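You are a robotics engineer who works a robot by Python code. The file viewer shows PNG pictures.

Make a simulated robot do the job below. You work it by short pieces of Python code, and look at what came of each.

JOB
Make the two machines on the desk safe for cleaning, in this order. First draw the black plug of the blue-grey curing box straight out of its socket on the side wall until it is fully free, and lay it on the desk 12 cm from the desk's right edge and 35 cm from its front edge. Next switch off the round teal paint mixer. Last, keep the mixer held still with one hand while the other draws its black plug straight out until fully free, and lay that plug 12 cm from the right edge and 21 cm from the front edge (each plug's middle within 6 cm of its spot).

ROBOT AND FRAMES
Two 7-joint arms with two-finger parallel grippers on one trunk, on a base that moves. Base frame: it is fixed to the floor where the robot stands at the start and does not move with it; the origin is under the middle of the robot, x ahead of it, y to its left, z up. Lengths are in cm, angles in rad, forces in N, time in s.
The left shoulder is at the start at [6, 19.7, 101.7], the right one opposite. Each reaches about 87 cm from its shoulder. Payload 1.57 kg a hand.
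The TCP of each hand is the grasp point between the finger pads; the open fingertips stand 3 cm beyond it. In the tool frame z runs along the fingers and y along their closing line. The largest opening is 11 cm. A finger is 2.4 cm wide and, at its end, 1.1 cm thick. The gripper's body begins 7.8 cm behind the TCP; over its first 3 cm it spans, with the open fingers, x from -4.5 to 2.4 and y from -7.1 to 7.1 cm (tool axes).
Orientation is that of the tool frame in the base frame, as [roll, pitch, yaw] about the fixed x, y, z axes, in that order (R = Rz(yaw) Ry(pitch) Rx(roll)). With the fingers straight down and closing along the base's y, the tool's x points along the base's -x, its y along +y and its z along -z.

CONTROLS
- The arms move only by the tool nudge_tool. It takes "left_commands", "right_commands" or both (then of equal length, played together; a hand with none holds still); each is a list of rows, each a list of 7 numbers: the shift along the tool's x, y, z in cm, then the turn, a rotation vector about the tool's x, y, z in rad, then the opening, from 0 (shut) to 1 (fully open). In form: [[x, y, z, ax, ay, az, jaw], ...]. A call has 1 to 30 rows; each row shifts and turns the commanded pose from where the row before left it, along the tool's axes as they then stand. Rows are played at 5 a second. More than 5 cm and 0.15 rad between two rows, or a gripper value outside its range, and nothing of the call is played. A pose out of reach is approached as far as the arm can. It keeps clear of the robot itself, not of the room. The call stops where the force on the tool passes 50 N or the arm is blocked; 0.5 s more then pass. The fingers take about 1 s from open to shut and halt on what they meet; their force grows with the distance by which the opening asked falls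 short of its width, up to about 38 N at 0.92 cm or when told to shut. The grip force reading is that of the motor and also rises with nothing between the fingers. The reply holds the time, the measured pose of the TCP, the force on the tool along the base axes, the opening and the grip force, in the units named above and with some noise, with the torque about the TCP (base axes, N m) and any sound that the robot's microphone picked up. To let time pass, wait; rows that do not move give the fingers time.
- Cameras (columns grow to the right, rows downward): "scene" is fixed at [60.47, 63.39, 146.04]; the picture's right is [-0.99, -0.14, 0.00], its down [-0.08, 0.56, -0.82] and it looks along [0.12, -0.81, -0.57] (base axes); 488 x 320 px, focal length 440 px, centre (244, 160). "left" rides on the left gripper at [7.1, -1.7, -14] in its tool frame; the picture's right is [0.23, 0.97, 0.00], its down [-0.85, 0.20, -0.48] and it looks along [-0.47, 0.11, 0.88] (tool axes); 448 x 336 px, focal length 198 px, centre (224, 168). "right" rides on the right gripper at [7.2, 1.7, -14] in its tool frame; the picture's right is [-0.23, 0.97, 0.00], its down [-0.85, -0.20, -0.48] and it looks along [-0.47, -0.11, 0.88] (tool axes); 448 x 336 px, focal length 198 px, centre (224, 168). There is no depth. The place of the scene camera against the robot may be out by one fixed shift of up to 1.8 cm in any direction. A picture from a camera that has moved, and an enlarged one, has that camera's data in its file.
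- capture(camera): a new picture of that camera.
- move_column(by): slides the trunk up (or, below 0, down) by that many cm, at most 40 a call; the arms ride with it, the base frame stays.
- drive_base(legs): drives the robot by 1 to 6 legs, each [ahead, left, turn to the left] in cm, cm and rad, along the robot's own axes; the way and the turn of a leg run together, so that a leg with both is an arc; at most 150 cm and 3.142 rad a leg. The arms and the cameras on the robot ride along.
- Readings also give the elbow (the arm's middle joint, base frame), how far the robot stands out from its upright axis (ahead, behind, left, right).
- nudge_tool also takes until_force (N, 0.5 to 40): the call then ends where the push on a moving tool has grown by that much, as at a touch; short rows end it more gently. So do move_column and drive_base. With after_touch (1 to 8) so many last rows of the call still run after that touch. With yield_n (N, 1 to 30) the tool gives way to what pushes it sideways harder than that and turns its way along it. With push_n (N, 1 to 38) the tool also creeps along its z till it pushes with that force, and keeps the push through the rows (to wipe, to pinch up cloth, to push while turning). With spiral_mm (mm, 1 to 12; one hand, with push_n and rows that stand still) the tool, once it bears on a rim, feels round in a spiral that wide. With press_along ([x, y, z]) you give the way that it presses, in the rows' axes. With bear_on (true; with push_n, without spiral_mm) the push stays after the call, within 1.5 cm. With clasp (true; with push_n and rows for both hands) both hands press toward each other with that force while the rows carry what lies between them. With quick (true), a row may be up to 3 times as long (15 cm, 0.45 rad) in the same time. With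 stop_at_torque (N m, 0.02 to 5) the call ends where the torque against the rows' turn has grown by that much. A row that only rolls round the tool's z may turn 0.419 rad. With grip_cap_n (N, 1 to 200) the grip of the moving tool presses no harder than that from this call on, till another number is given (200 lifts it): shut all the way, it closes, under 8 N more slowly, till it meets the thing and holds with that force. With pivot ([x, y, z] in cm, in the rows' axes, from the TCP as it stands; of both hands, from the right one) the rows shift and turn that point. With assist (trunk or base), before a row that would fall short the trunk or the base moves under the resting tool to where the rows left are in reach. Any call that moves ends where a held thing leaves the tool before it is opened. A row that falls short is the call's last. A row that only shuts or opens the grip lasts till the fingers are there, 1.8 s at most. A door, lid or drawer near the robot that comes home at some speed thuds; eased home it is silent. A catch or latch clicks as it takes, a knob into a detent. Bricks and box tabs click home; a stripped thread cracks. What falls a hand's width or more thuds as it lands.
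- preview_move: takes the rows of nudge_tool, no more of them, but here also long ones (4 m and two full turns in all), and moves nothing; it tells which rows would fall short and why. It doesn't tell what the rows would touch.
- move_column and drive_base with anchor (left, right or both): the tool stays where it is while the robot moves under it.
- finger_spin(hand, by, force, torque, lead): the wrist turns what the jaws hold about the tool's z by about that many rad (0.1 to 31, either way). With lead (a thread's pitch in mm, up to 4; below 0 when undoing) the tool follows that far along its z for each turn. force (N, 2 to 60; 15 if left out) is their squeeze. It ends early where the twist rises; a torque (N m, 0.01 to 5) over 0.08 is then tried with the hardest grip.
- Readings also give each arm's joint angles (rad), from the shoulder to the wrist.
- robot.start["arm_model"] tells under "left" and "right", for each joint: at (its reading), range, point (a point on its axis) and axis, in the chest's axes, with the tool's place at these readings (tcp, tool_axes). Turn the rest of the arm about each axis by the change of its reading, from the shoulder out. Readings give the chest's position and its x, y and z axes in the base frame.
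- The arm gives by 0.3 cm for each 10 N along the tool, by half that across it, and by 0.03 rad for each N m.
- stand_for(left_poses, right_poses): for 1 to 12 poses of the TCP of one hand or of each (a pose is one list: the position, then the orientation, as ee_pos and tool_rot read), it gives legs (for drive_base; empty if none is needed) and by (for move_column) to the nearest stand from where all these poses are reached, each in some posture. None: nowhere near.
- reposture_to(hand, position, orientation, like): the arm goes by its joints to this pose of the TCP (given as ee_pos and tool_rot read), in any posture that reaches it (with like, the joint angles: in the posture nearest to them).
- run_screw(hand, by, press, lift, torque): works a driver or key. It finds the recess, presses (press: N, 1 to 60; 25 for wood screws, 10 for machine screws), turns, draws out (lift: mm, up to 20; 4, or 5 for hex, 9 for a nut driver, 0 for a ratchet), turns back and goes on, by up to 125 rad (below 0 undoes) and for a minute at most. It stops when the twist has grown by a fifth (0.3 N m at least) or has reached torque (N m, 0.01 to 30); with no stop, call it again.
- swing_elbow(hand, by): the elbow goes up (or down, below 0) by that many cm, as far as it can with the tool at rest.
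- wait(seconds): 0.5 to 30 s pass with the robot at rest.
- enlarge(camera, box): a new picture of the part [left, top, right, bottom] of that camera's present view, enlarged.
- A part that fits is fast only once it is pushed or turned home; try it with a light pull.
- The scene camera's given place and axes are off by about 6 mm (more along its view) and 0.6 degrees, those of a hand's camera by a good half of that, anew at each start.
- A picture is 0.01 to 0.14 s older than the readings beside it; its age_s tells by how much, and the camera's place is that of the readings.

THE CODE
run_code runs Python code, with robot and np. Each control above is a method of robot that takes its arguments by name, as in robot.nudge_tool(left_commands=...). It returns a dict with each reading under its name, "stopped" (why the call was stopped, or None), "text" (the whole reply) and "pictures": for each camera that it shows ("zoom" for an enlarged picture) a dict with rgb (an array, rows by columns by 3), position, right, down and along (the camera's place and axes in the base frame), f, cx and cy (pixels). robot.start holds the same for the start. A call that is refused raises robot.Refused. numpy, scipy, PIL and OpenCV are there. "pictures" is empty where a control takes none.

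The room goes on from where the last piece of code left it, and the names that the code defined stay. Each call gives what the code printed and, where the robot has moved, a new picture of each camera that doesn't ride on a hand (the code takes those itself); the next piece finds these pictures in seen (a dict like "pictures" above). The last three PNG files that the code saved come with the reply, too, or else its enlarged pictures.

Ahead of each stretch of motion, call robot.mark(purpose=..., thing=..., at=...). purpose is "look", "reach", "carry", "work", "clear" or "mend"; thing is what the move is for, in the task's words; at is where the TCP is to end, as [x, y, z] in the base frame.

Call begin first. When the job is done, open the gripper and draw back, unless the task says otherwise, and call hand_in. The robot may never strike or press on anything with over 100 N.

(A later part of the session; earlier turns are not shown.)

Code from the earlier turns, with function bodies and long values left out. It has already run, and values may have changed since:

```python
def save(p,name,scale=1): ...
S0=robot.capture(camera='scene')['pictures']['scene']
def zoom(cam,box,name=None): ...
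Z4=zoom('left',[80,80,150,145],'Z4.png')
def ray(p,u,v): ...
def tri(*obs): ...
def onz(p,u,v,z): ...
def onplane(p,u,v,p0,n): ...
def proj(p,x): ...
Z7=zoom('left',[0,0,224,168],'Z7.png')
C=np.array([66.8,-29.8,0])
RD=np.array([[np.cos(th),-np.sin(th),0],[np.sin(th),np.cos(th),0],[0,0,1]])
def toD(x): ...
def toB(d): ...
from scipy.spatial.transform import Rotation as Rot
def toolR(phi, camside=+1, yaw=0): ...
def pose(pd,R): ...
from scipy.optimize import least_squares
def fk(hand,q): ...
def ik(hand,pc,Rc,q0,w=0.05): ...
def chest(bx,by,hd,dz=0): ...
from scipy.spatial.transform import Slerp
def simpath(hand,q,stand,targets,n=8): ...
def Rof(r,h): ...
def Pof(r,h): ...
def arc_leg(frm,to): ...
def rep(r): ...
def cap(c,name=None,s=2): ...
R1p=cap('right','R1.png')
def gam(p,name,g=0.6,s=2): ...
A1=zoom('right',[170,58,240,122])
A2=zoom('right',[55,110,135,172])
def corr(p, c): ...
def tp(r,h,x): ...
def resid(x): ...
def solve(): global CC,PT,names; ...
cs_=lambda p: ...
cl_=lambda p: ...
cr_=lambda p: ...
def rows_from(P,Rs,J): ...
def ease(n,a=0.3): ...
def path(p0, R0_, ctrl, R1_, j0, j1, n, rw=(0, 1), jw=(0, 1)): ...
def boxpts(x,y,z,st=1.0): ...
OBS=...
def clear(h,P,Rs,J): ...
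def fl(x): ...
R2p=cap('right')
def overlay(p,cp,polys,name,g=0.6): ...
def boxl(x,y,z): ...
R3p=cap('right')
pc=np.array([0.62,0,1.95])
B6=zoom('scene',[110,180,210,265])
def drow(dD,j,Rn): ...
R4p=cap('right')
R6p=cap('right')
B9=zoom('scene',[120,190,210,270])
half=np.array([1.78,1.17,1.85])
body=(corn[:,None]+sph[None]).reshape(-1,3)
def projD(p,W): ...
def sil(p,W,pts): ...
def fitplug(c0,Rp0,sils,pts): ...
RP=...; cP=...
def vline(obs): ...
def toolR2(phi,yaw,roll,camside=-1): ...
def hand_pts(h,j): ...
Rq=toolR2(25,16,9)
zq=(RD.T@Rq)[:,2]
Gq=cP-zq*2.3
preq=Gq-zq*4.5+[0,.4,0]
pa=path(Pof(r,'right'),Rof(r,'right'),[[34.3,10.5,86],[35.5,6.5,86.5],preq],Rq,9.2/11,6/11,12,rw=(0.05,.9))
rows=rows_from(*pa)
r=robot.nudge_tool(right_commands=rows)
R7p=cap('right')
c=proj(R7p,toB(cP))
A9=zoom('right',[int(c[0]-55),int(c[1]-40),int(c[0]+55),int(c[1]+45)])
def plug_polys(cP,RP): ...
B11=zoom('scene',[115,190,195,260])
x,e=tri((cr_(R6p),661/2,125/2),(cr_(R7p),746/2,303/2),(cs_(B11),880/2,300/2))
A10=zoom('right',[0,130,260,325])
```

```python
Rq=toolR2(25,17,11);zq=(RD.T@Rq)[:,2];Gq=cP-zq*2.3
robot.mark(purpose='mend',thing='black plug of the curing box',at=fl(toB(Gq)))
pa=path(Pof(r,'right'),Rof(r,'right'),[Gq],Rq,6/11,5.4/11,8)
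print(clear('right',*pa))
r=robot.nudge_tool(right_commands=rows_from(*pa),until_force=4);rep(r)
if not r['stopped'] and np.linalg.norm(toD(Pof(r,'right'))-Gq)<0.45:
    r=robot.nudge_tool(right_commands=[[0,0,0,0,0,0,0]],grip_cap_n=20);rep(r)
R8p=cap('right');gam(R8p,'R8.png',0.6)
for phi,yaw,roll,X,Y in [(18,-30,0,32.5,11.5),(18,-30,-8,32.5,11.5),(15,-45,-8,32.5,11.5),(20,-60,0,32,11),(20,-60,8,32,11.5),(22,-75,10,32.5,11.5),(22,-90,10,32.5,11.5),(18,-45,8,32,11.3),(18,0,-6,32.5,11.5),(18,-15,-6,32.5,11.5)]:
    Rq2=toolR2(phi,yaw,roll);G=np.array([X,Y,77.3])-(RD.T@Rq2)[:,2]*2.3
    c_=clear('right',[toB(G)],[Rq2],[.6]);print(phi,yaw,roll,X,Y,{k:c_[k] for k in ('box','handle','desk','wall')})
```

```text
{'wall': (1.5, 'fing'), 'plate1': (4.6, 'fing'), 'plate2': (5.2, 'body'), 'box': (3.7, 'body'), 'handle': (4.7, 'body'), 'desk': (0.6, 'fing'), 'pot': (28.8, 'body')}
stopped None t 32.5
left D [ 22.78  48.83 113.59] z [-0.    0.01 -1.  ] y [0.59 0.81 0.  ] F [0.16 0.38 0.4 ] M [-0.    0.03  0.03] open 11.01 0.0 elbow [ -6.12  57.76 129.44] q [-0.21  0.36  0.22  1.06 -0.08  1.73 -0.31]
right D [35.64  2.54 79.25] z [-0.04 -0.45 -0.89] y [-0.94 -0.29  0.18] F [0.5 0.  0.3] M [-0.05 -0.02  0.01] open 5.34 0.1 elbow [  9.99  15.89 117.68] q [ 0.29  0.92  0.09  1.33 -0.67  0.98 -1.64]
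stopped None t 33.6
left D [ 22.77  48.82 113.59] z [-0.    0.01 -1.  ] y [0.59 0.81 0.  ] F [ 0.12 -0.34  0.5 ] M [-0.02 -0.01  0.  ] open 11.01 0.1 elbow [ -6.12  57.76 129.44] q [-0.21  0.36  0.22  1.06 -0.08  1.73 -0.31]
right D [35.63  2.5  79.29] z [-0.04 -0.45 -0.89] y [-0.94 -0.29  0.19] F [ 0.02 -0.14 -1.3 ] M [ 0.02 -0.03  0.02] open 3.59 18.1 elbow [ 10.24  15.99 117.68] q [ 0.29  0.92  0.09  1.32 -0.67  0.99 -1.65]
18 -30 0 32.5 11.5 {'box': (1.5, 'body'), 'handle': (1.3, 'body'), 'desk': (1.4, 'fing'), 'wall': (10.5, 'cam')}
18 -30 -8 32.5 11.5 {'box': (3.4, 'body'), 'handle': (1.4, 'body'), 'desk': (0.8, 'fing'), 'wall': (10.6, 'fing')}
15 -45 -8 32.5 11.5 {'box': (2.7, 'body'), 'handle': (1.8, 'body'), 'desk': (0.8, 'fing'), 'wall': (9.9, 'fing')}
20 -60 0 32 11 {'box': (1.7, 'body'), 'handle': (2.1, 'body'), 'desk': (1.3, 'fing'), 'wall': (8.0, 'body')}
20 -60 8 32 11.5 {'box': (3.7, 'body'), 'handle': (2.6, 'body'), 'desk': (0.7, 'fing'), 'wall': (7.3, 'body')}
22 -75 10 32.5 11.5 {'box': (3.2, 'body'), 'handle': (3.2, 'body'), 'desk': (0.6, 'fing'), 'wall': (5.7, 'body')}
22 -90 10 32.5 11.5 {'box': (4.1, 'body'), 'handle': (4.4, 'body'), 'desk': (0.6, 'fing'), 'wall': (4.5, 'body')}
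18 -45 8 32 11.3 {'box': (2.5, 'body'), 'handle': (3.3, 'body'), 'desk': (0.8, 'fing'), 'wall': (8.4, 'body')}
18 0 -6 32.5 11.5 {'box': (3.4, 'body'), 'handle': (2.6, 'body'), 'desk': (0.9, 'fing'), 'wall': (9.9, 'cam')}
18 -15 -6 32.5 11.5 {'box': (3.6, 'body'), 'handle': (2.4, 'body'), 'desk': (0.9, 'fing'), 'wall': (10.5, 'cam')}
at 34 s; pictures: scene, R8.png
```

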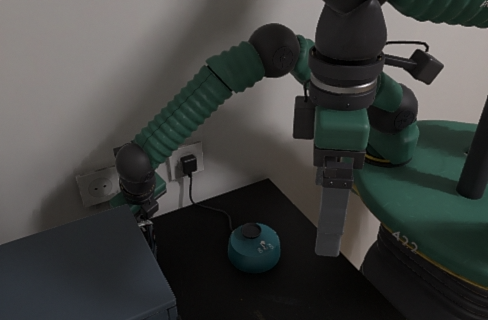

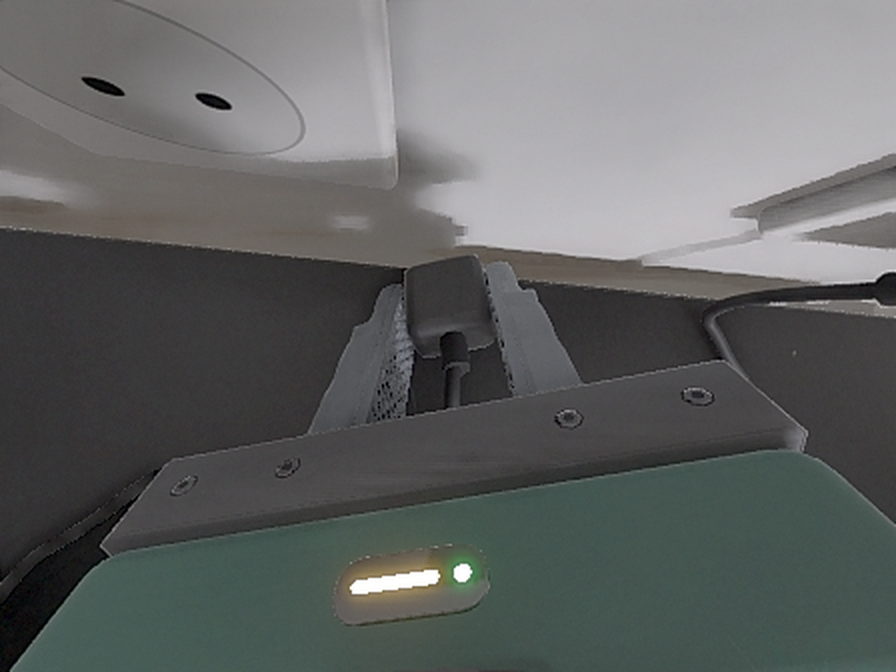

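```python
OBS['plug2']=((20.3,24),(-1.6,.8),(83,88.7));OBS['mixer']=((11,22.4),(16,27.3),(75,81.5))
pcq=Rof(r,'right').T@(toB(cP)-Pof(r,'right'));RPt=Rof(r,'right').T@RD@RP;print(pcq)
Rq2=toolR2(20,-52,8);M2=RD.T@Rq2
W=np.r_[body,[[.95,-2.9,0],[-.95,-2.9,0]]]@(M2@RPt).T;low=W[:,2].min();print('lowest below centre',low,W[-2:,2])
zc=75.0-low
E=np.array([32.2,11.6,zc+0.7])-M2@pcq
p=toD(Pof(r,'right'))
pa=path(Pof(r,'right'),Rof(r,'right'),[p+[-1,1.5,2.5],[32.5,9,E[2]+1],E],Rq2,0,0,16,rw=(.08,.95))
cl=clear('right',*pa);print(E,cl);rows=rows_from(*pa);print(np.linalg.norm(np.array(rows)[:,3:6],axis=1).max())
assert min(cl[k][0] for k in ('box','handle','plug2','wall'))>2
robot.mark(purpose='mend',thing='black plug of the curing box',at=fl(toB(E-[0,0,.7])))
r=robot.nudge_tool(right_commands=rows);rep(r)
if not r['stopped'] and r['right_ft_force'][2]<1.5:
    r=robot.nudge_tool(right_commands=[drow([0,0,-.15],0,Rof(r,'right'))]*10,until_force=2);rep(r)
R9p=cap('right');gam(R9p,'R9.png',0.6)
B12=zoom('scene',[120,195,210,275]);gam(B12,'B12.png',0.4)
```

```text
[ 0.14 -0.06  2.2 ]
lowest below centre -2.212317614785396 [-2.21 -1.78]
[33.03 11.97 79.92] {'wall': (2.2, 'cam'), 'plate1': (4.2, 'fing'), 'plate2': (5.1, 'body'), 'box': (2.5, 'body'), 'handle': (2.3, 'body'), 'desk': (1.0, 'fing'), 'pot': (22.4, 'body'), 'plug2': (6.1, 'body'), 'mixer': (9.1, 'fing')}
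0.11756392417486622
stopped None t 37.3
left D [ 22.79  48.83 113.58] z [-0.    0.01 -1.  ] y [0.59 0.81 0.  ] F [ 0.39  0.7  -0.8 ] M [-0.02 -0.01 -0.02] open 11.01 0.1 elbow [ -6.12  57.76 129.44] q [-0.21  0.36  0.22  1.06 -0.08  1.73 -0.31]
right D [33.09 11.97 79.92] z [-0.35 -0.1  -0.93] y [-0.61  0.78  0.14] F [-0.64 -0.03  0.1 ] M [0.02 0.01 0.03] open 3.59 18.2 elbow [ 12.37  17.54 113.85] q [ 0.22  1.06  0.04  0.98 -0.17  1.45 -0.74]
stopped stopped in row 7 (right hand): the force on the tool changed by as much as was asked; the commanded pose now lies on the row's line, as far along as the tool got t 39.1
left D [ 22.77  48.84 113.59] z [-0.    0.01 -1.  ] y [0.59 0.81 0.  ] F [ 0.02  0.36 -0.7 ] M [ 0.01 -0.02 -0.02] open 11.01 0.1 elbow [ -6.12  57.76 129.44] q [-0.21  0.36  0.22  1.06 -0.08  1.73 -0.31]
right D [33.16 11.96 79.22] z [-0.35 -0.11 -0.93] y [-0.61  0.78  0.14] F [-0.09  1.06  0.  ] M [0.01 0.   0.  ] open 3.59 18.1 elbow [ 12.42  17.57 113.35] q [ 0.22  1.08  0.04  0.98 -0.18  1.44 -0.74]
at 39 s; pictures: scene, R9.png, B12.png
```

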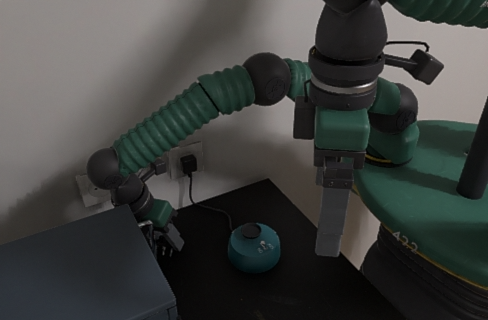

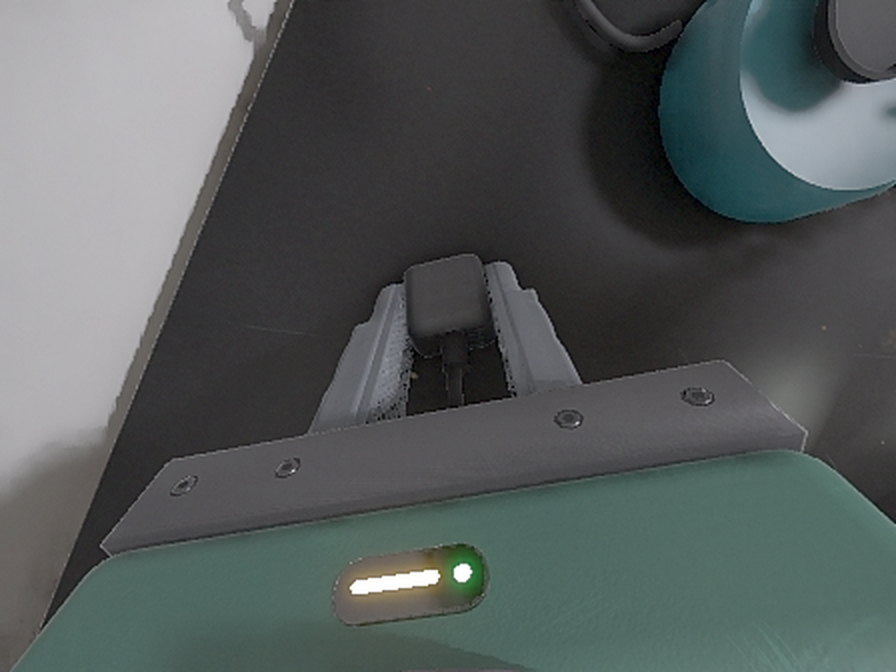

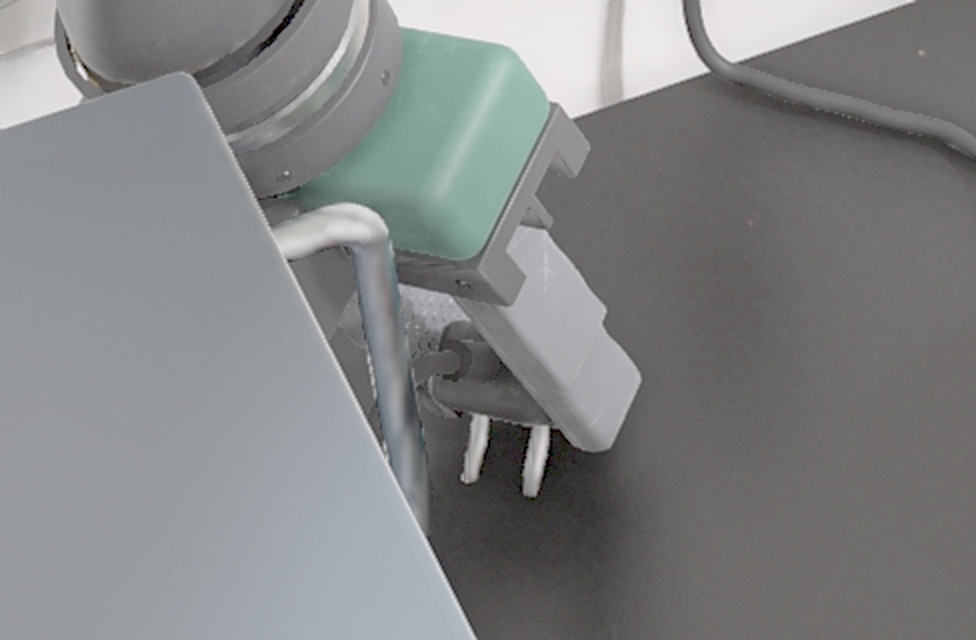

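```python
robot.mark(purpose='clear',thing='black plug of the curing box',at=fl(Pof(r,'right')))
r=robot.nudge_tool(right_commands=[[0,0,0,0,0,0,j/11] for j in (3.6,4.0,4.6,5.6)]);rep(r);print(r['text'][-60:])
R10p=cap('right');gam(R10p,'R10.png',0.6)
B13=zoom('scene',[120,195,210,275]);gam(B13,'B13.png',0.4)
```

```text
stopped None t 40.7
left D [ 22.78  48.83 113.59] z [-0.    0.01 -1.  ] y [0.59 0.81 0.  ] F [0.32 0.26 1.1 ] M [ 0.   -0.01  0.01] open 11.01 0.1 elbow [ -6.12  57.76 129.44] q [-0.21  0.36  0.22  1.06 -0.08  1.73 -0.31]
right D [33.09 12.05 79.24] z [-0.35 -0.11 -0.93] y [-0.61  0.78  0.14] F [ 0.13 -0.84 -0.3 ] M [0.02 0.01 0.02] open 5.58 0.0 elbow [ 12.45  17.43 113.55] q [ 0.22  1.07  0.04  0.98 -0.18  1.44 -0.74]
 -0.0027], [-0.6652, 0.7466, 0.0009], [0.0027, 0.0011, 1.0]]
at 41 s; pictures: scene, R10.png, B13.png
```

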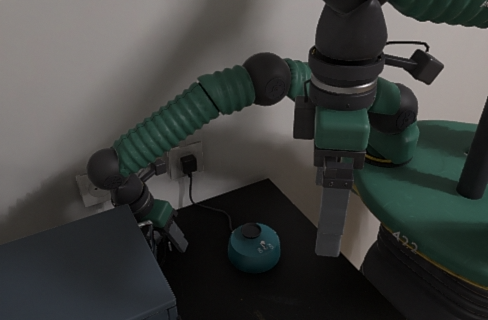

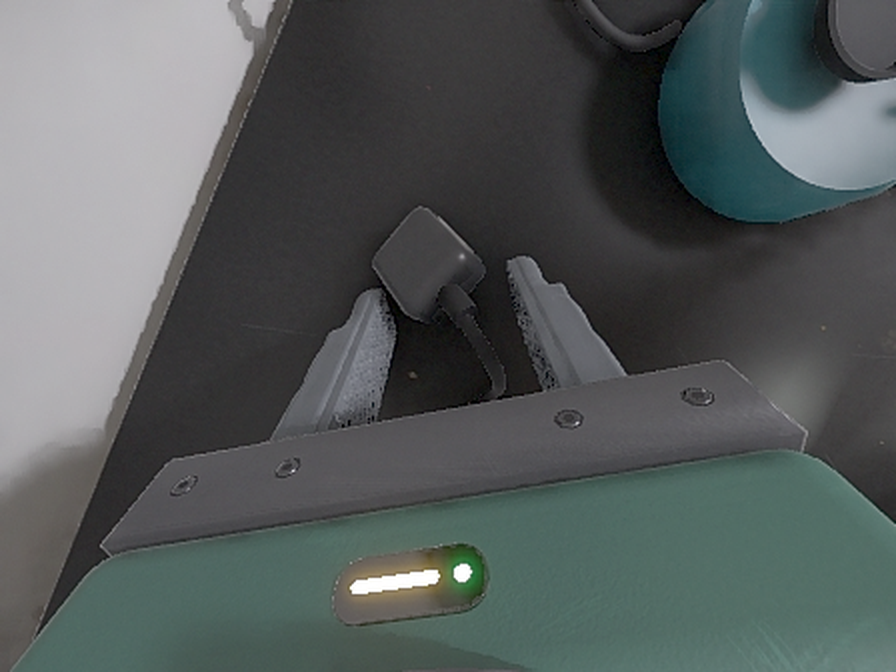

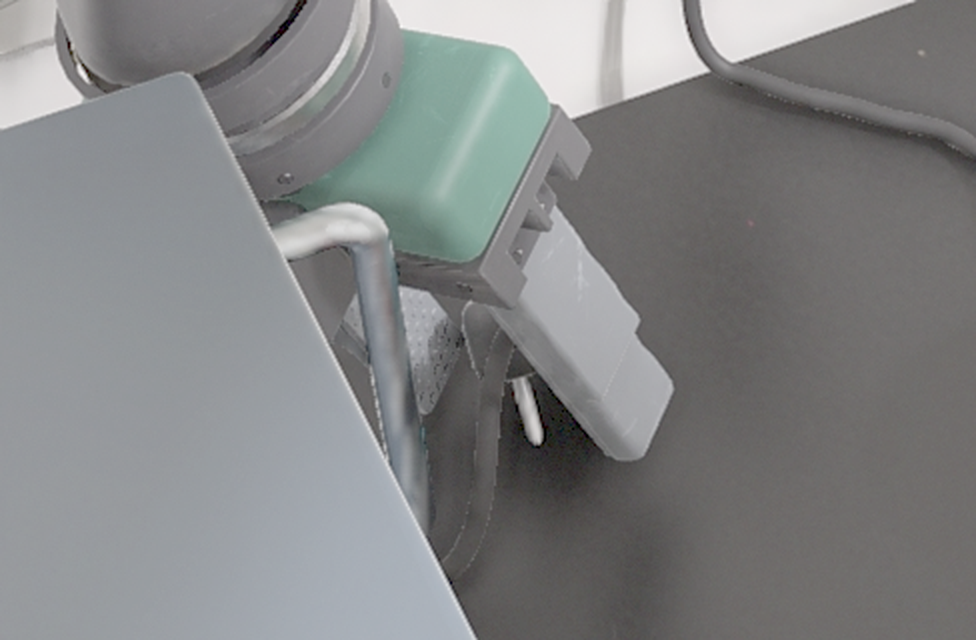

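```python
A11=zoom('right',[165,90,285,205]);gam(A11,'A11.png',0.6)
c0=toD(onz(cr_(R10p),428/2,263/2,77.3));print(c0,np.linalg.norm(c0[:2]-[35.1,11.6]))
print('edge',toD(onz(cr_(R10p),296/2,0,75)),toD(onz(cr_(R10p),165/2,322/2,75)),toD(onz(cr_(R10p),40/2,630/2,75)))
print('front edge',[toD(onz(cr_(R1p),u/2,v/2,75)) for u,v in [(170,36.6),(375,1)]],[toD(onz(cl_(Z7),u,v,75)) for u,v in [(9.5,167.5),(150,82)]],[toD(onz(cs_(S0),u,v,75)) for u,v in [(268.7,178.6),(340,251)]])
print('finger',[toD(tp(r,'right',[x,y,3])) for x in(1.2,-1.2) for y in (-2.8,2.8)])
x,e=tri((cr_(R6p),661/2,125/2),(cr_(R10p),429/2,88/2),(cs_(B11),880/2,300/2));print('speck on desk',toD(x),e)
print('prong',toD(onz(cs_(B13),537/2,441/2,75.2)),'bend',toD(onz(cs_(B13),462/2,560/2,75.3)),toD(onz(cr_(R10p),497/2,388/2,75.3)))
```

```text
[31.16 10.19 77.3 ] 4.184015628013865
edge [23.25  0.01 75.  ] [39.01  0.1  75.  ] [56.56  0.22 75.  ]
front edge [array([ 0.21, -0.19, 75.  ]), array([ 0.18, 21.23, 75.  ])] [array([ 0.19,  0.08, 75.  ]), array([ 0.03, 22.23, 75.  ])] [array([ 0.55,  0.15, 75.  ]), array([ 0.16, 29.74, 75.  ])]
finger [array([32.9 ,  8.8 , 76.46]), array([29.48, 13.17, 77.24]), array([34.61, 10.29, 75.65]), array([31.19, 14.65, 76.44])]
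speck on desk [23.73  6.63 74.73] [0.08, 0.1, 0.05]
prong [32.4 12.2 75.2] bend [35.63 15.33 75.3 ] [35.13 15.95 75.3 ]
at 41 s; pictures: A11.png
```

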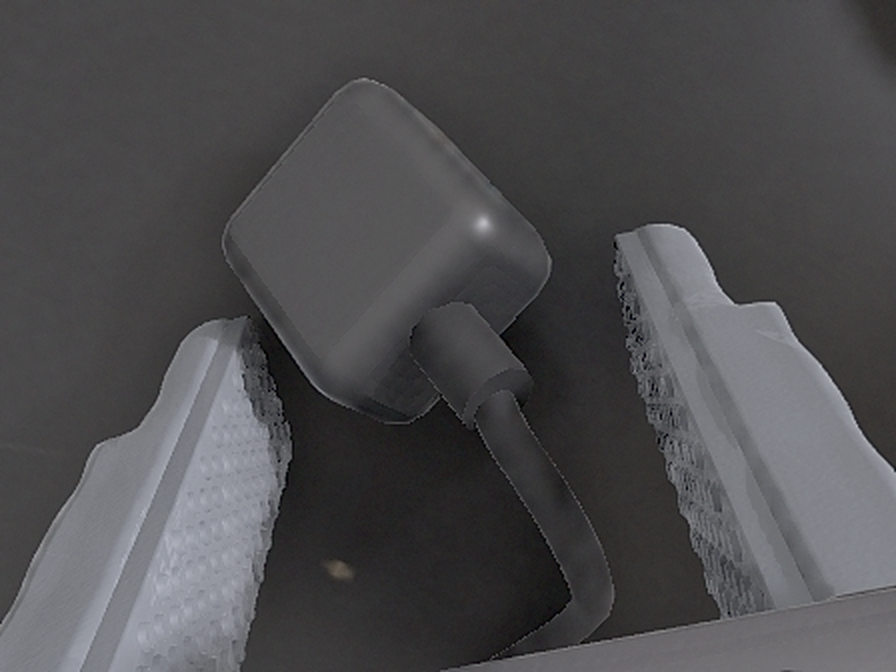

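```python
Rp1=Rot.from_euler('z',np.radians(-40)).as_matrix()@RP
cP1,RP1=fitplug(c0,Rp1,[(cr_(A11),[(362,79),(300,143),(223,240),(270,325),(320,392),(395,423),(520,315),(551,265),(480,178),(410,105)])],
  [(cr_(A11),[0,.3,-3.4],(498,398),1),(cs_(B13),[.95,-2.9,0],(537,438),1)])
print(cP1);print(RP1)
W=np.r_[body,[[.95,-2.9,0],[-.95,-2.9,0]]]@RP1.T+cP1;print(W[:-2,2].min(),W[-2:])
# dense surface
S_=boxpts((-1.33,1.33),(-.72,.72),(-1.4,1.4),.25)@RP1.T+cP1
Tl=(S_@RD.T+C-Pof(r,'right'))@Rof(r,'right')
for b in [((-1.2,1.2),(-3.9,-2.79),(-7,3)),((-1.2,1.2),(2.79,3.9),(-7,3))]:
    b=np.array(b);print('gap',np.linalg.norm(np.maximum(0,np.maximum(b[:,0]-Tl,Tl-b[:,1])),axis=1).min()-.45)
A12=zoom('right',[280,0,448,126]);gam(A12,'A12.png',0.7)
B14=zoom('scene',[222,215,288,277]);gam(B14,'B14.png',0.7)
```

```text
res [ 0.8   0.11  0.11  0.02  0.4  -0.55  2.21 -0.61 -1.71  0.5  -0.05  0.75
 -1.02  0.03]
[31.33 10.25 77.37]
[[ 0.94 -0.05 -0.34]
 [-0.28 -0.67 -0.69]
 [-0.19  0.74 -0.64]]
75.2389974142051 [[32.36 11.92 75.03]
 [30.58 12.45 75.4 ]]
gap 0.28558080413243064
gap 0.9688066481044093
at 41 s; pictures: A12.png, B14.png
```

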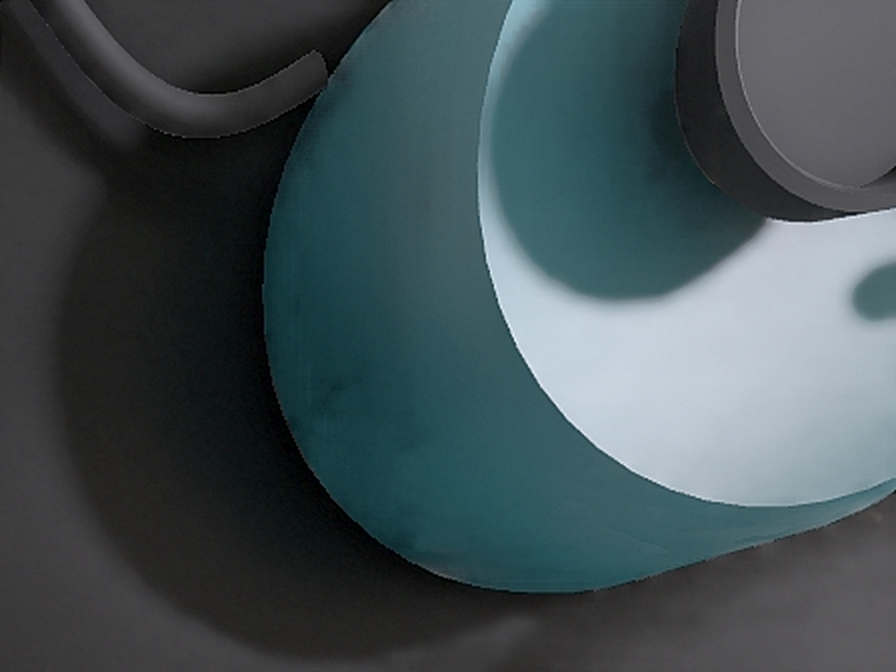

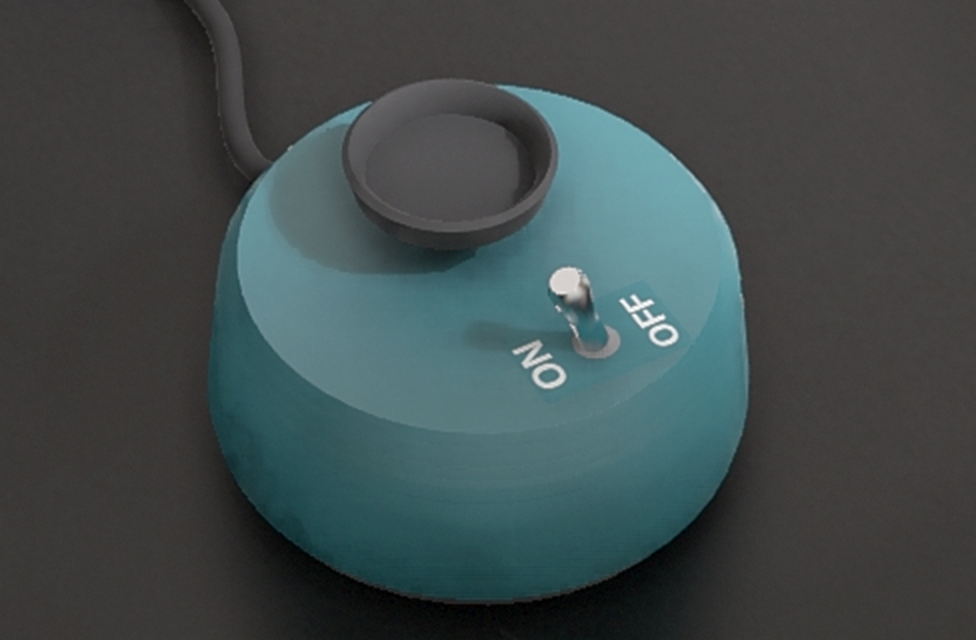

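```python
rim=[(cr_(A1),[(187,340),(660,350),(412,99),(430,601),(250,172),(590,170)]),(cr_(A12),[(513,0),(478,160),(510,340),(630,469),(790,506)]),(cs_(B14),[(238,250),(300,365),(480,433),(660,385),(729,260),(640,122)])]
def f(x):
    return [np.linalg.norm(toD(onz(p,u/2,v/2,x[2]))[:2]-x[:2])-x[3] for p,q in rim for u,v in q]
s=least_squares(f,[16.7,21.7,79.4,4.9]);MX=s.x;print(MX,s.fun)
def rmax(p,u,v,z): return np.linalg.norm(toD(onz(p,u/2,v/2,z))[:2]-MX[:2])
silh=[(cs_(B14),[(232,215),(220,262),(213,320),(208,390),(240,490),(470,602),(730,232),(742,280),(747,335),(749,385),(715,490)]),(cr_(A12),[(300,140),(263,290),(300,450),(420,567),(550,593),(700,563),(800,537),(880,507)])]
for z in (79,78.5,78,77.5,77,76,75.2): print(z,[round(min(rmax(p,u,v,z) for u,v in q),2) for p,q in silh])
print('tip',toD(tri((cs_(B14),567/2,281/2),(cr_(A1),289.5,176),(cl_(Z4),242,173))[0]))
from scipy.spatial import cKDTree
def cloud(h,pD,R,j):
    return np.concatenate(list(hand_pts(h,j).values()))@(RD.T@R).T+pD
aa=np.linspace(0,6.28,40)
mixc=np.array([[MX[0]+rad*np.cos(a),MX[1]+rad*np.sin(a),z] for a in aa for rad,z in [(5.65,76),(5.4,77.5),(4.9,79.4),(4,79.4),(3,79.4),(2,79.4)]]+[[16.97+rad*np.cos(a),20.36+rad*np.sin(a),81.1] for a in aa for rad in (2.15,1.2)]+[[x,24.9,81.6] for x in (15.3,15.8)])
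mixT=cKDTree(mixc);p1T=cKDTree(np.r_[body,[[0,.3,-3.4],[0,.3,-4]]]@RP1.T+cP1)
for phi,yaw in [(45,0),(45,-15),(50,-15),(52,-22),(55,-25)]:
    Rr=toolR2(phi,yaw,0);G=np.array([22,10,79.3])-(RD.T@Rr)@pc;cr=cloud('right',G,Rr,.6);c_=clear('right',[toB(G)],[Rr],[.6])
    o=[]
    for lphi,lyaw in [(35,35),(35,50),(45,50),(40,65)]:
        Rl_=toolR2(lphi,lyaw,0,1);H=np.array([MX[0],MX[1],78.6])-(RD.T@Rl_)[:,2]*3
        o.append(round(cKDTree(cloud('left',H,Rl_,1)).query(cr)[0].min(),1))
    print(phi,yaw,G,'mixer %.1f plug1 %.1f'%(mixT.query(cr)[0].min(),p1T.query(cr)[0].min()),c_['handle'],'left',o)
```

```text
[16.97 21.65 79.45  4.96] [-0.02 -0.1  -0.09 -0.02 -0.07  0.03 -0.06  0.01  0.13  0.1   0.07 -0.01
 -0.17 -0.05  0.08  0.07  0.1 ]
79 [np.float64(5.23), np.float64(5.42)]
78.5 [np.float64(5.35), np.float64(5.5)]
78 [np.float64(5.43), np.float64(5.59)]
77.5 [np.float64(5.47), np.float64(5.57)]
77 [np.float64(5.5), np.float64(5.6)]
76 [np.float64(5.58), np.float64(5.68)]
75.2 [np.float64(5.4), np.float64(5.38)]
tip [16.91 24.93 81.54]
45 0 [22.   11.82 80.24] mixer 1.7 plug1 2.9 (8.2, 'body') left [np.float64(1.4), np.float64(1.8), np.float64(3.1), np.float64(2.2)]
45 -15 [22.47 11.76 80.24] mixer 2.1 plug1 2.5 (5.5, 'body') left [np.float64(2.7), np.float64(3.1), np.float64(4.5), np.float64(3.0)]
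50 -15 [22.49 11.83 80.08] mixer 1.6 plug1 2.4 (5.2, 'body') left [np.float64(2.8), np.float64(3.1), np.float64(4.5), np.float64(3.0)]
52 -22 [22.72 11.78 80.01] mixer 1.4 plug1 2.1 (4.3, 'body') left [np.float64(2.6), np.float64(3.5), np.float64(4.4), np.float64(3.3)]
55 -25 [22.83 11.77 79.91] mixer 1.2 plug1 2.0 (3.9, 'body') left [np.float64(2.2), np.float64(3.3), np.float64(3.9), np.float64(3.5)]
at 41 s; pictures: none, as the robot has not moved
```

```python
Rg2=toolR(np.radians(28),-1);zg2=(RD.T@Rg2)[:,2]
tip2=np.array([22.15,-0.35,85.55]);G2=tip2-3*zg2;pre2=G2-6.5*zg2+[0,1.5,0];print(G2,pre2)
p=toD(Pof(r,'right'));zr=(RD.T@Rof(r,'right'))[:,2]
N=20
paR=path(Pof(r,'right'),Rof(r,'right'),[p-6*zr,p-13*zr+[-3,-2,0],pre2],Rg2,5.6/11,6.4/11,N,rw=(.28,1),jw=(0,.04))
print(clear('right',*paR));print('plug1 gap',[round(p1T.query(cloud('right',toD(a),b,c_))[0].min(),1) for a,b,c_ in zip(*paR)])
print(clear('right',[toB(G2)],[Rg2],[.5]))
Rs_=toolR2(35,25,0,1);Ms=RD.T@Rs_;Ft=np.array([0,5.5,2.5])
SW0=np.array([18.4,24.93,81.35])-Ms@Ft;preS=SW0+np.array([0.3,1.0,3.5]);print(SW0,preS)
paL=path(Pof(r,'left'),Rof(r,'left'),[[15,32,98],preS],Rs_,1,1,N)
print(clear('left',*paL))
print('between',min(cKDTree(cloud('left',toD(paL[0][i]),paL[1][i],1)).query(cloud('right',toD(paR[0][i]),paR[1][i],.6))[0].min() for i in range(N+1)))
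rowsR=rows_from(*paR);rowsL=rows_from(*paL)
for rw in (rowsR,rowsL): print(np.linalg.norm(np.array(rw)[:,:3],axis=1).max(),np.linalg.norm(np.array(rw)[:,3:6],axis=1).max())
print(robot.preview_move(left_commands=rowsL,right_commands=rowsR)['text'])
Rh=toolR2(45,48,0,1);Mh=RD.T@Rh;H=np.array([MX[0],MX[1],78.45])-Mh@np.array([1.2,0,3]);print(H)
ext=rows_from([paL[0][-1],toB(SW0),toB(SW0-[2.3,0,0]),toB(H+[0,0,2]),toB(H)],[Rs_,Rs_,Rs_,Rh,Rh],[1]*5)
print(robot.preview_move(left_commands=rowsL+ext)['text'])
stand=(np.array(r['chest position']),np.array(r['chest axes']).T)
simpath('left',np.array(r['left_joint angles']),stand,[(preS,Rs_),(SW0-[2.3,0,0],Rs_),(H,Rh)])
simpath('right',np.array(r['right_joint angles']),stand,[(pre2,Rg2),(G2,Rg2),([22.5,11,80],toolR2(50,-15,0))]);
```

```text
[22.15  1.06 88.2 ] [22.15  5.61 93.94]
{'wall': (5.6, 'fing'), 'plate1': (7.4, 'body'), 'plate2': (4.8, 'fing'), 'box': (2.2, 'body'), 'handle': (1.7, 'body'), 'desk': (0.6, 'fing'), 'pot': (22.2, 'body'), 'plug2': (4.1, 'fing'), 'mixer': (6.6, 'fing')}
plug1 gap [np.float64(0.5), np.float64(0.6), np.float64(0.8), np.float64(1.2), np.float64(1.5), np.float64(1.6), np.float64(2.1), np.float64(2.7), np.float64(3.2), np.float64(4.1), np.float64(5.2), np.float64(6.4), np.float64(7.5), np.float64(8.4), np.float64(9.4), np.float64(10.3), np.float64(11.1), np.float64(11.9), np.float64(12.5), np.float64(13.0), np.float64(13.2)]
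{'wall': (1.1, 'fing'), 'plate1': (11.0, 'body'), 'plate2': (0.1, 'fing'), 'box': (16.3, 'body'), 'handle': (15.1, 'body'), 'desk': (10.1, 'fing'), 'pot': (34.6, 'body'), 'plug2': (0.9, 'fing'), 'mixer': (13.6, 'body')}
[12.81 23.91 83.4 ] [13.11 24.91 86.9 ]
{'wall': (22.2, 'fing'), 'plate1': (32.1, 'fing'), 'plate2': (23.3, 'fing'), 'box': (16.5, 'fing'), 'handle': (17.3, 'fing'), 'desk': (8.9, 'fing'), 'pot': (14.8, 'fing'), 'plug2': (22.3, 'fing'), 'mixer': (2.3, 'fing')}
between 13.628002278649818
1.9808761104448518 0.08684143690701057
2.9232478060980602 0.053083012841289245
every row is in reach
[16.02 22.5  81.42]
every row is in reach
left [13.11 24.91 86.9 ] q [-0.24  0.43  0.62  2.15  0.27  0.09 -0.74] err 0.00 elbow [ -5.11  55.81 128.82] wrist [  7.22  37.54 106.81]
left [10.51 23.91 83.4 ] q [-0.35  0.49  0.58  2.21  0.28 -0.06 -0.72] err 0.00 elbow [ -3.86  53.95 127.71] wrist [  4.62  36.54 103.31]
left [16.02 22.5  81.42] q [-0.55  0.63  0.44  2.17  0.54 -0.48 -0.61] err 0.00 elbow [ -2.02  49.71 124.98] wrist [ 3.25 34.   98.61]
right [22.15  5.61 93.94] q [ 0.24  0.27  0.06  1.93 -0.61  0.99 -1.31] err 0.00 elbow [ -4.86  19.36 130.71] wrist [ 22.15  17.02 115.4 ]
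right [22.15  1.06 88.2 ] q [ 0.31  0.39 -0.    1.97 -0.69  0.8  -1.29] err 0.00 elbow [ -1.63  17.69 129.06] wrist [ 22.15  12.47 109.66]
right [22.5, 11, 80] q [-0.14  0.83 -0.07  1.77 -0.8   1.16 -0.56] err 0.00 elbow [  8.24  26.55 120.11] wrist [27.31 28.98 95.62]
at 41 s; pictures: scene
```

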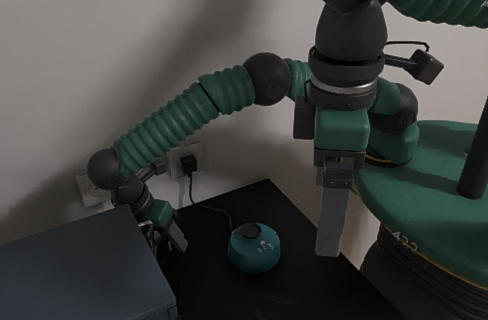

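```python
robot.mark(purpose='reach',thing='switch of the paint mixer',at=fl(toB(SW0)))
r=robot.nudge_tool(left_commands=rowsL,right_commands=rowsR,grip_cap_n=200);rep(r);print(r['text'][-60:])
L2p=cap('left');gam(L2p,'L2.png',0.6)
R11p=cap('right');gam(R11p,'R11.png',0.6)
B15=zoom('scene',[140,195,300,300]);gam(B15,'B15.png',0.45)
```

```text
stopped None t 45.7
left D [13.08 24.91 87.05] z [ 0.24 -0.52 -0.82] y [ 0.9   0.43 -0.  ] F [-1.16  0.11 -0.2 ] M [-0.02 -0.01 -0.05] open 11.01 0.0 elbow [ -5.43  56.4  129.03] q [-0.21  0.42  0.67  2.16  0.09  0.08 -0.56]
right D [22.22  5.66 94.  ] z [-0.   -0.47 -0.88] y [-1.  0.  0.] F [ 0.09  0.8  -1.  ] M [-0.02  0.01  0.01] open 6.27 0.0 elbow [ -5.11  19.77 130.91] q [ 0.23  0.26  0.04  1.94 -0.61  0.99 -1.32]
 -0.0017], [-0.6652, 0.7466, 0.0011], [0.0021, 0.0003, 1.0]]
at 46 s; pictures: scene, L2.png, R11.png, B15.png
```

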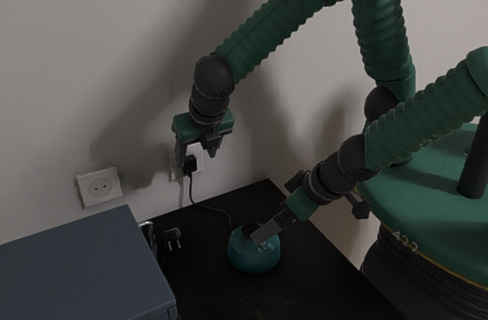

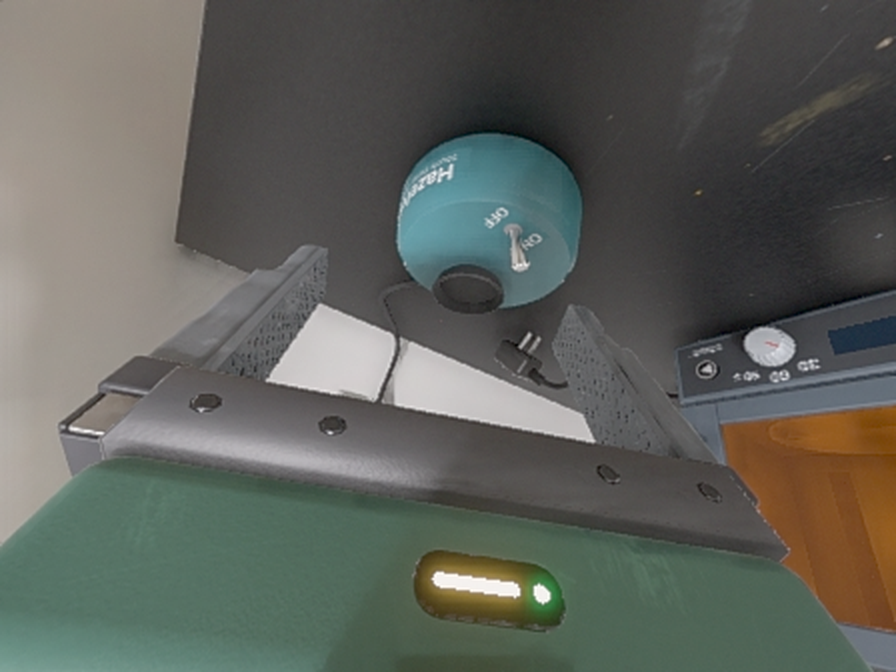

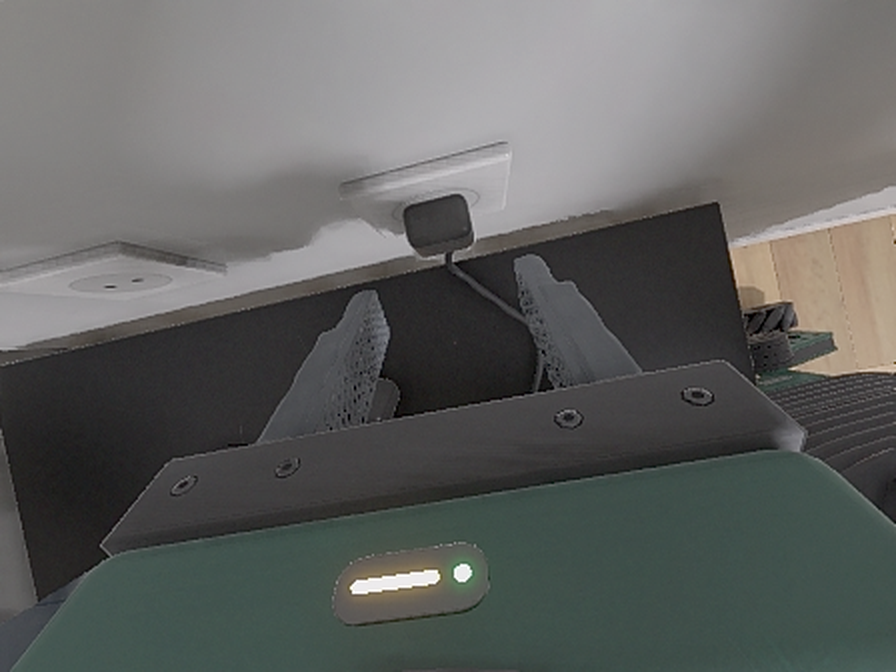

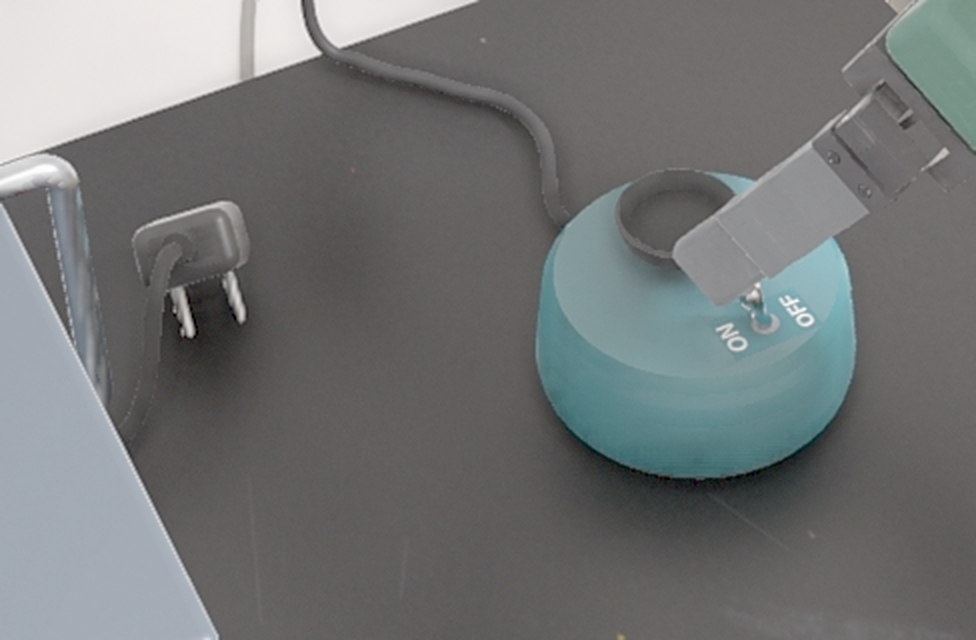

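```python
r3=r
A13=zoom('left',[235,150,305,202]);overlay(A13,cl_(A13),plug_polys(cP1,RP1),'A13.png',.5)
A14=zoom('left',[150,55,310,175]);gam(A14,'A14.png',.7)
for nm,x in [('tip',PT['tip']),('base',PT['base']),('cup',PT['cup']),('f+',tp(r,'left',[1.15,5.5,3])),('f-',tp(r,'left',[1.15,-5.5,3]))]: print(nm,proj(cl_(A14),x)*2)
print('scene finger',[proj(cs_(B15),tp(r,'left',[x,6.3,3]))*2 for x in(-1.15,1.15)])
print('prongs',toD(onz(cs_(B15),189/2,334/2,75.0)),toD(onz(cs_(B15),240/2,319/2,75.3)))
A15=zoom('right',[150,55,290,160]);gam(A15,'A15.png',.7)
```

```text
tip [614.42 432.56]
base [590.15 324.14]
cup [462.99 507.18]
f+ [740.96 545.28]
f- [ 71.85 395.87]
scene finger [array([671.98, 242.66]), array([719.96, 297.58])]
prongs [32.35 11.91 75.  ] [30.55 12.38 75.3 ]
at 46 s; pictures: A13.png, A14.png, A15.png
```

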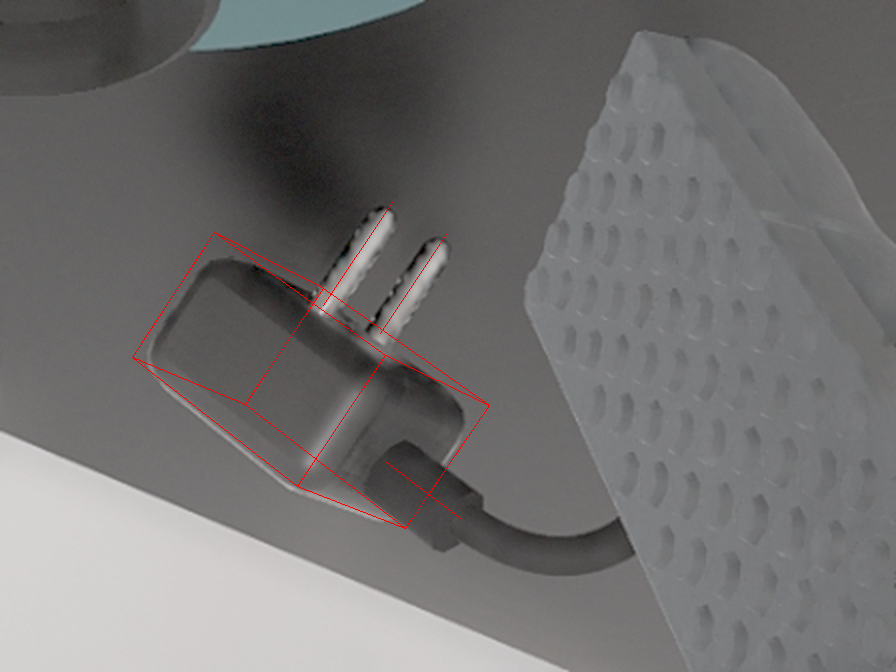

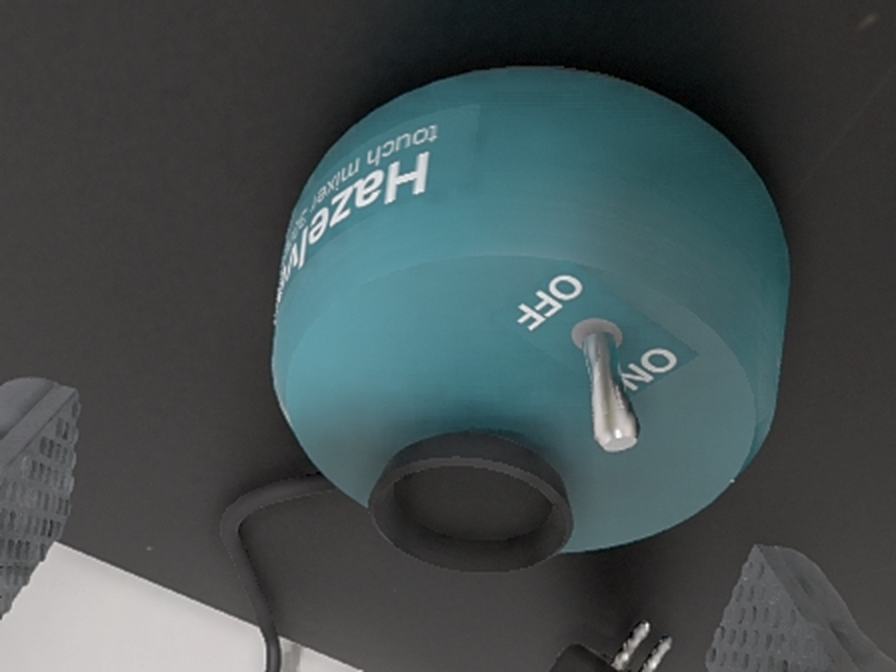

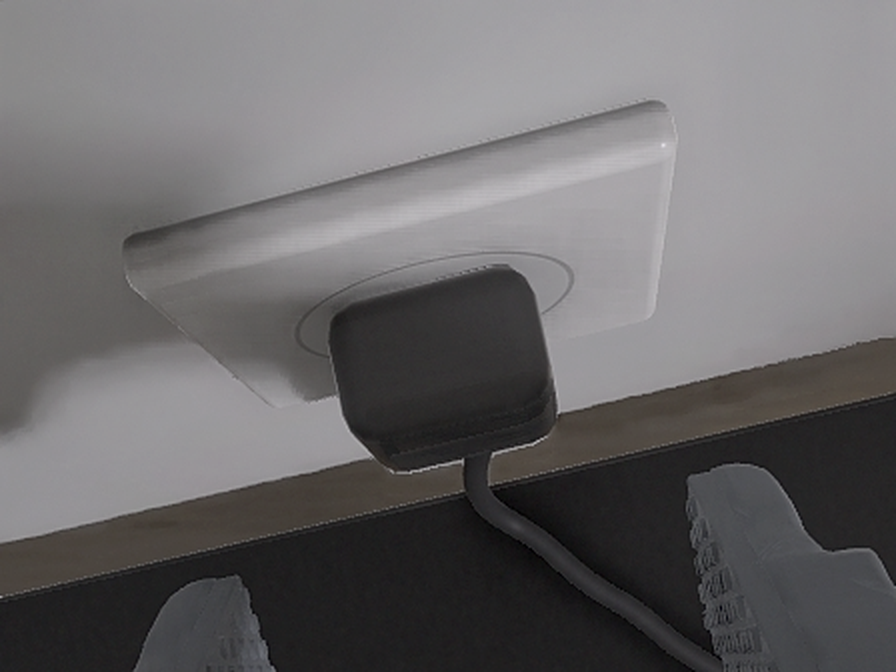

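```python
SW1=SW0-np.array([2.25,0.08,0])
robot.mark(purpose='work',thing='switch of the paint mixer',at=fl(toB(SW1)))
p=toD(Pof(r,'left'))
pts=[p+(SW0-p)*s for s in (0,.12,.26,.4,.54,.68,.82)]+[SW0+[-.08,.05,.22],SW0+[-.35,0,.03]]+[SW0+(SW1-SW0)*s for s in np.linspace(.3,1,7)]
sl=Slerp([0,1],Rot.from_matrix([Rof(r,'left'),Rs_]))
rows=rows_from([toB(a) for a in pts],[sl(min(1,i/6)).as_matrix() for i in range(len(pts))],[1]*len(pts))
r=robot.nudge_tool(left_commands=rows,until_force=7);rep(r);print(r['text'][-80:])
A16=zoom('left',[150,75,330,210]);gam(A16,'A16.png',.7)
B16=zoom('scene',[215,210,300,280]);gam(B16,'B16.png',0.7)
```

```text
stopped None t 49.2
left D [10.67 23.97 83.33] z [ 0.24 -0.52 -0.82] y [0.91 0.42 0.  ] F [1.13 1.03 0.  ] M [-0.05 -0.06 -0.03] open 11.01 0.0 elbow [ -4.31  53.96 127.8 ] q [-0.36  0.48  0.56  2.21  0.1  -0.06 -0.53]
right D [22.25  5.67 93.99] z [-0.   -0.47 -0.88] y [-1.  0.  0.] F [-0.62 -0.17  1.4 ] M [-0.03 -0.   -0.03] open 6.27 0.0 elbow [ -5.11  19.77 130.91] q [ 0.23  0.26  0.04  1.94 -0.61  0.99 -1.32]
s: [[0.7466, 0.6652, -0.0019], [-0.6652, 0.7466, 0.0011], [0.0022, 0.0004, 1.0]]
at 49 s; pictures: scene, A16.png, B16.png
```

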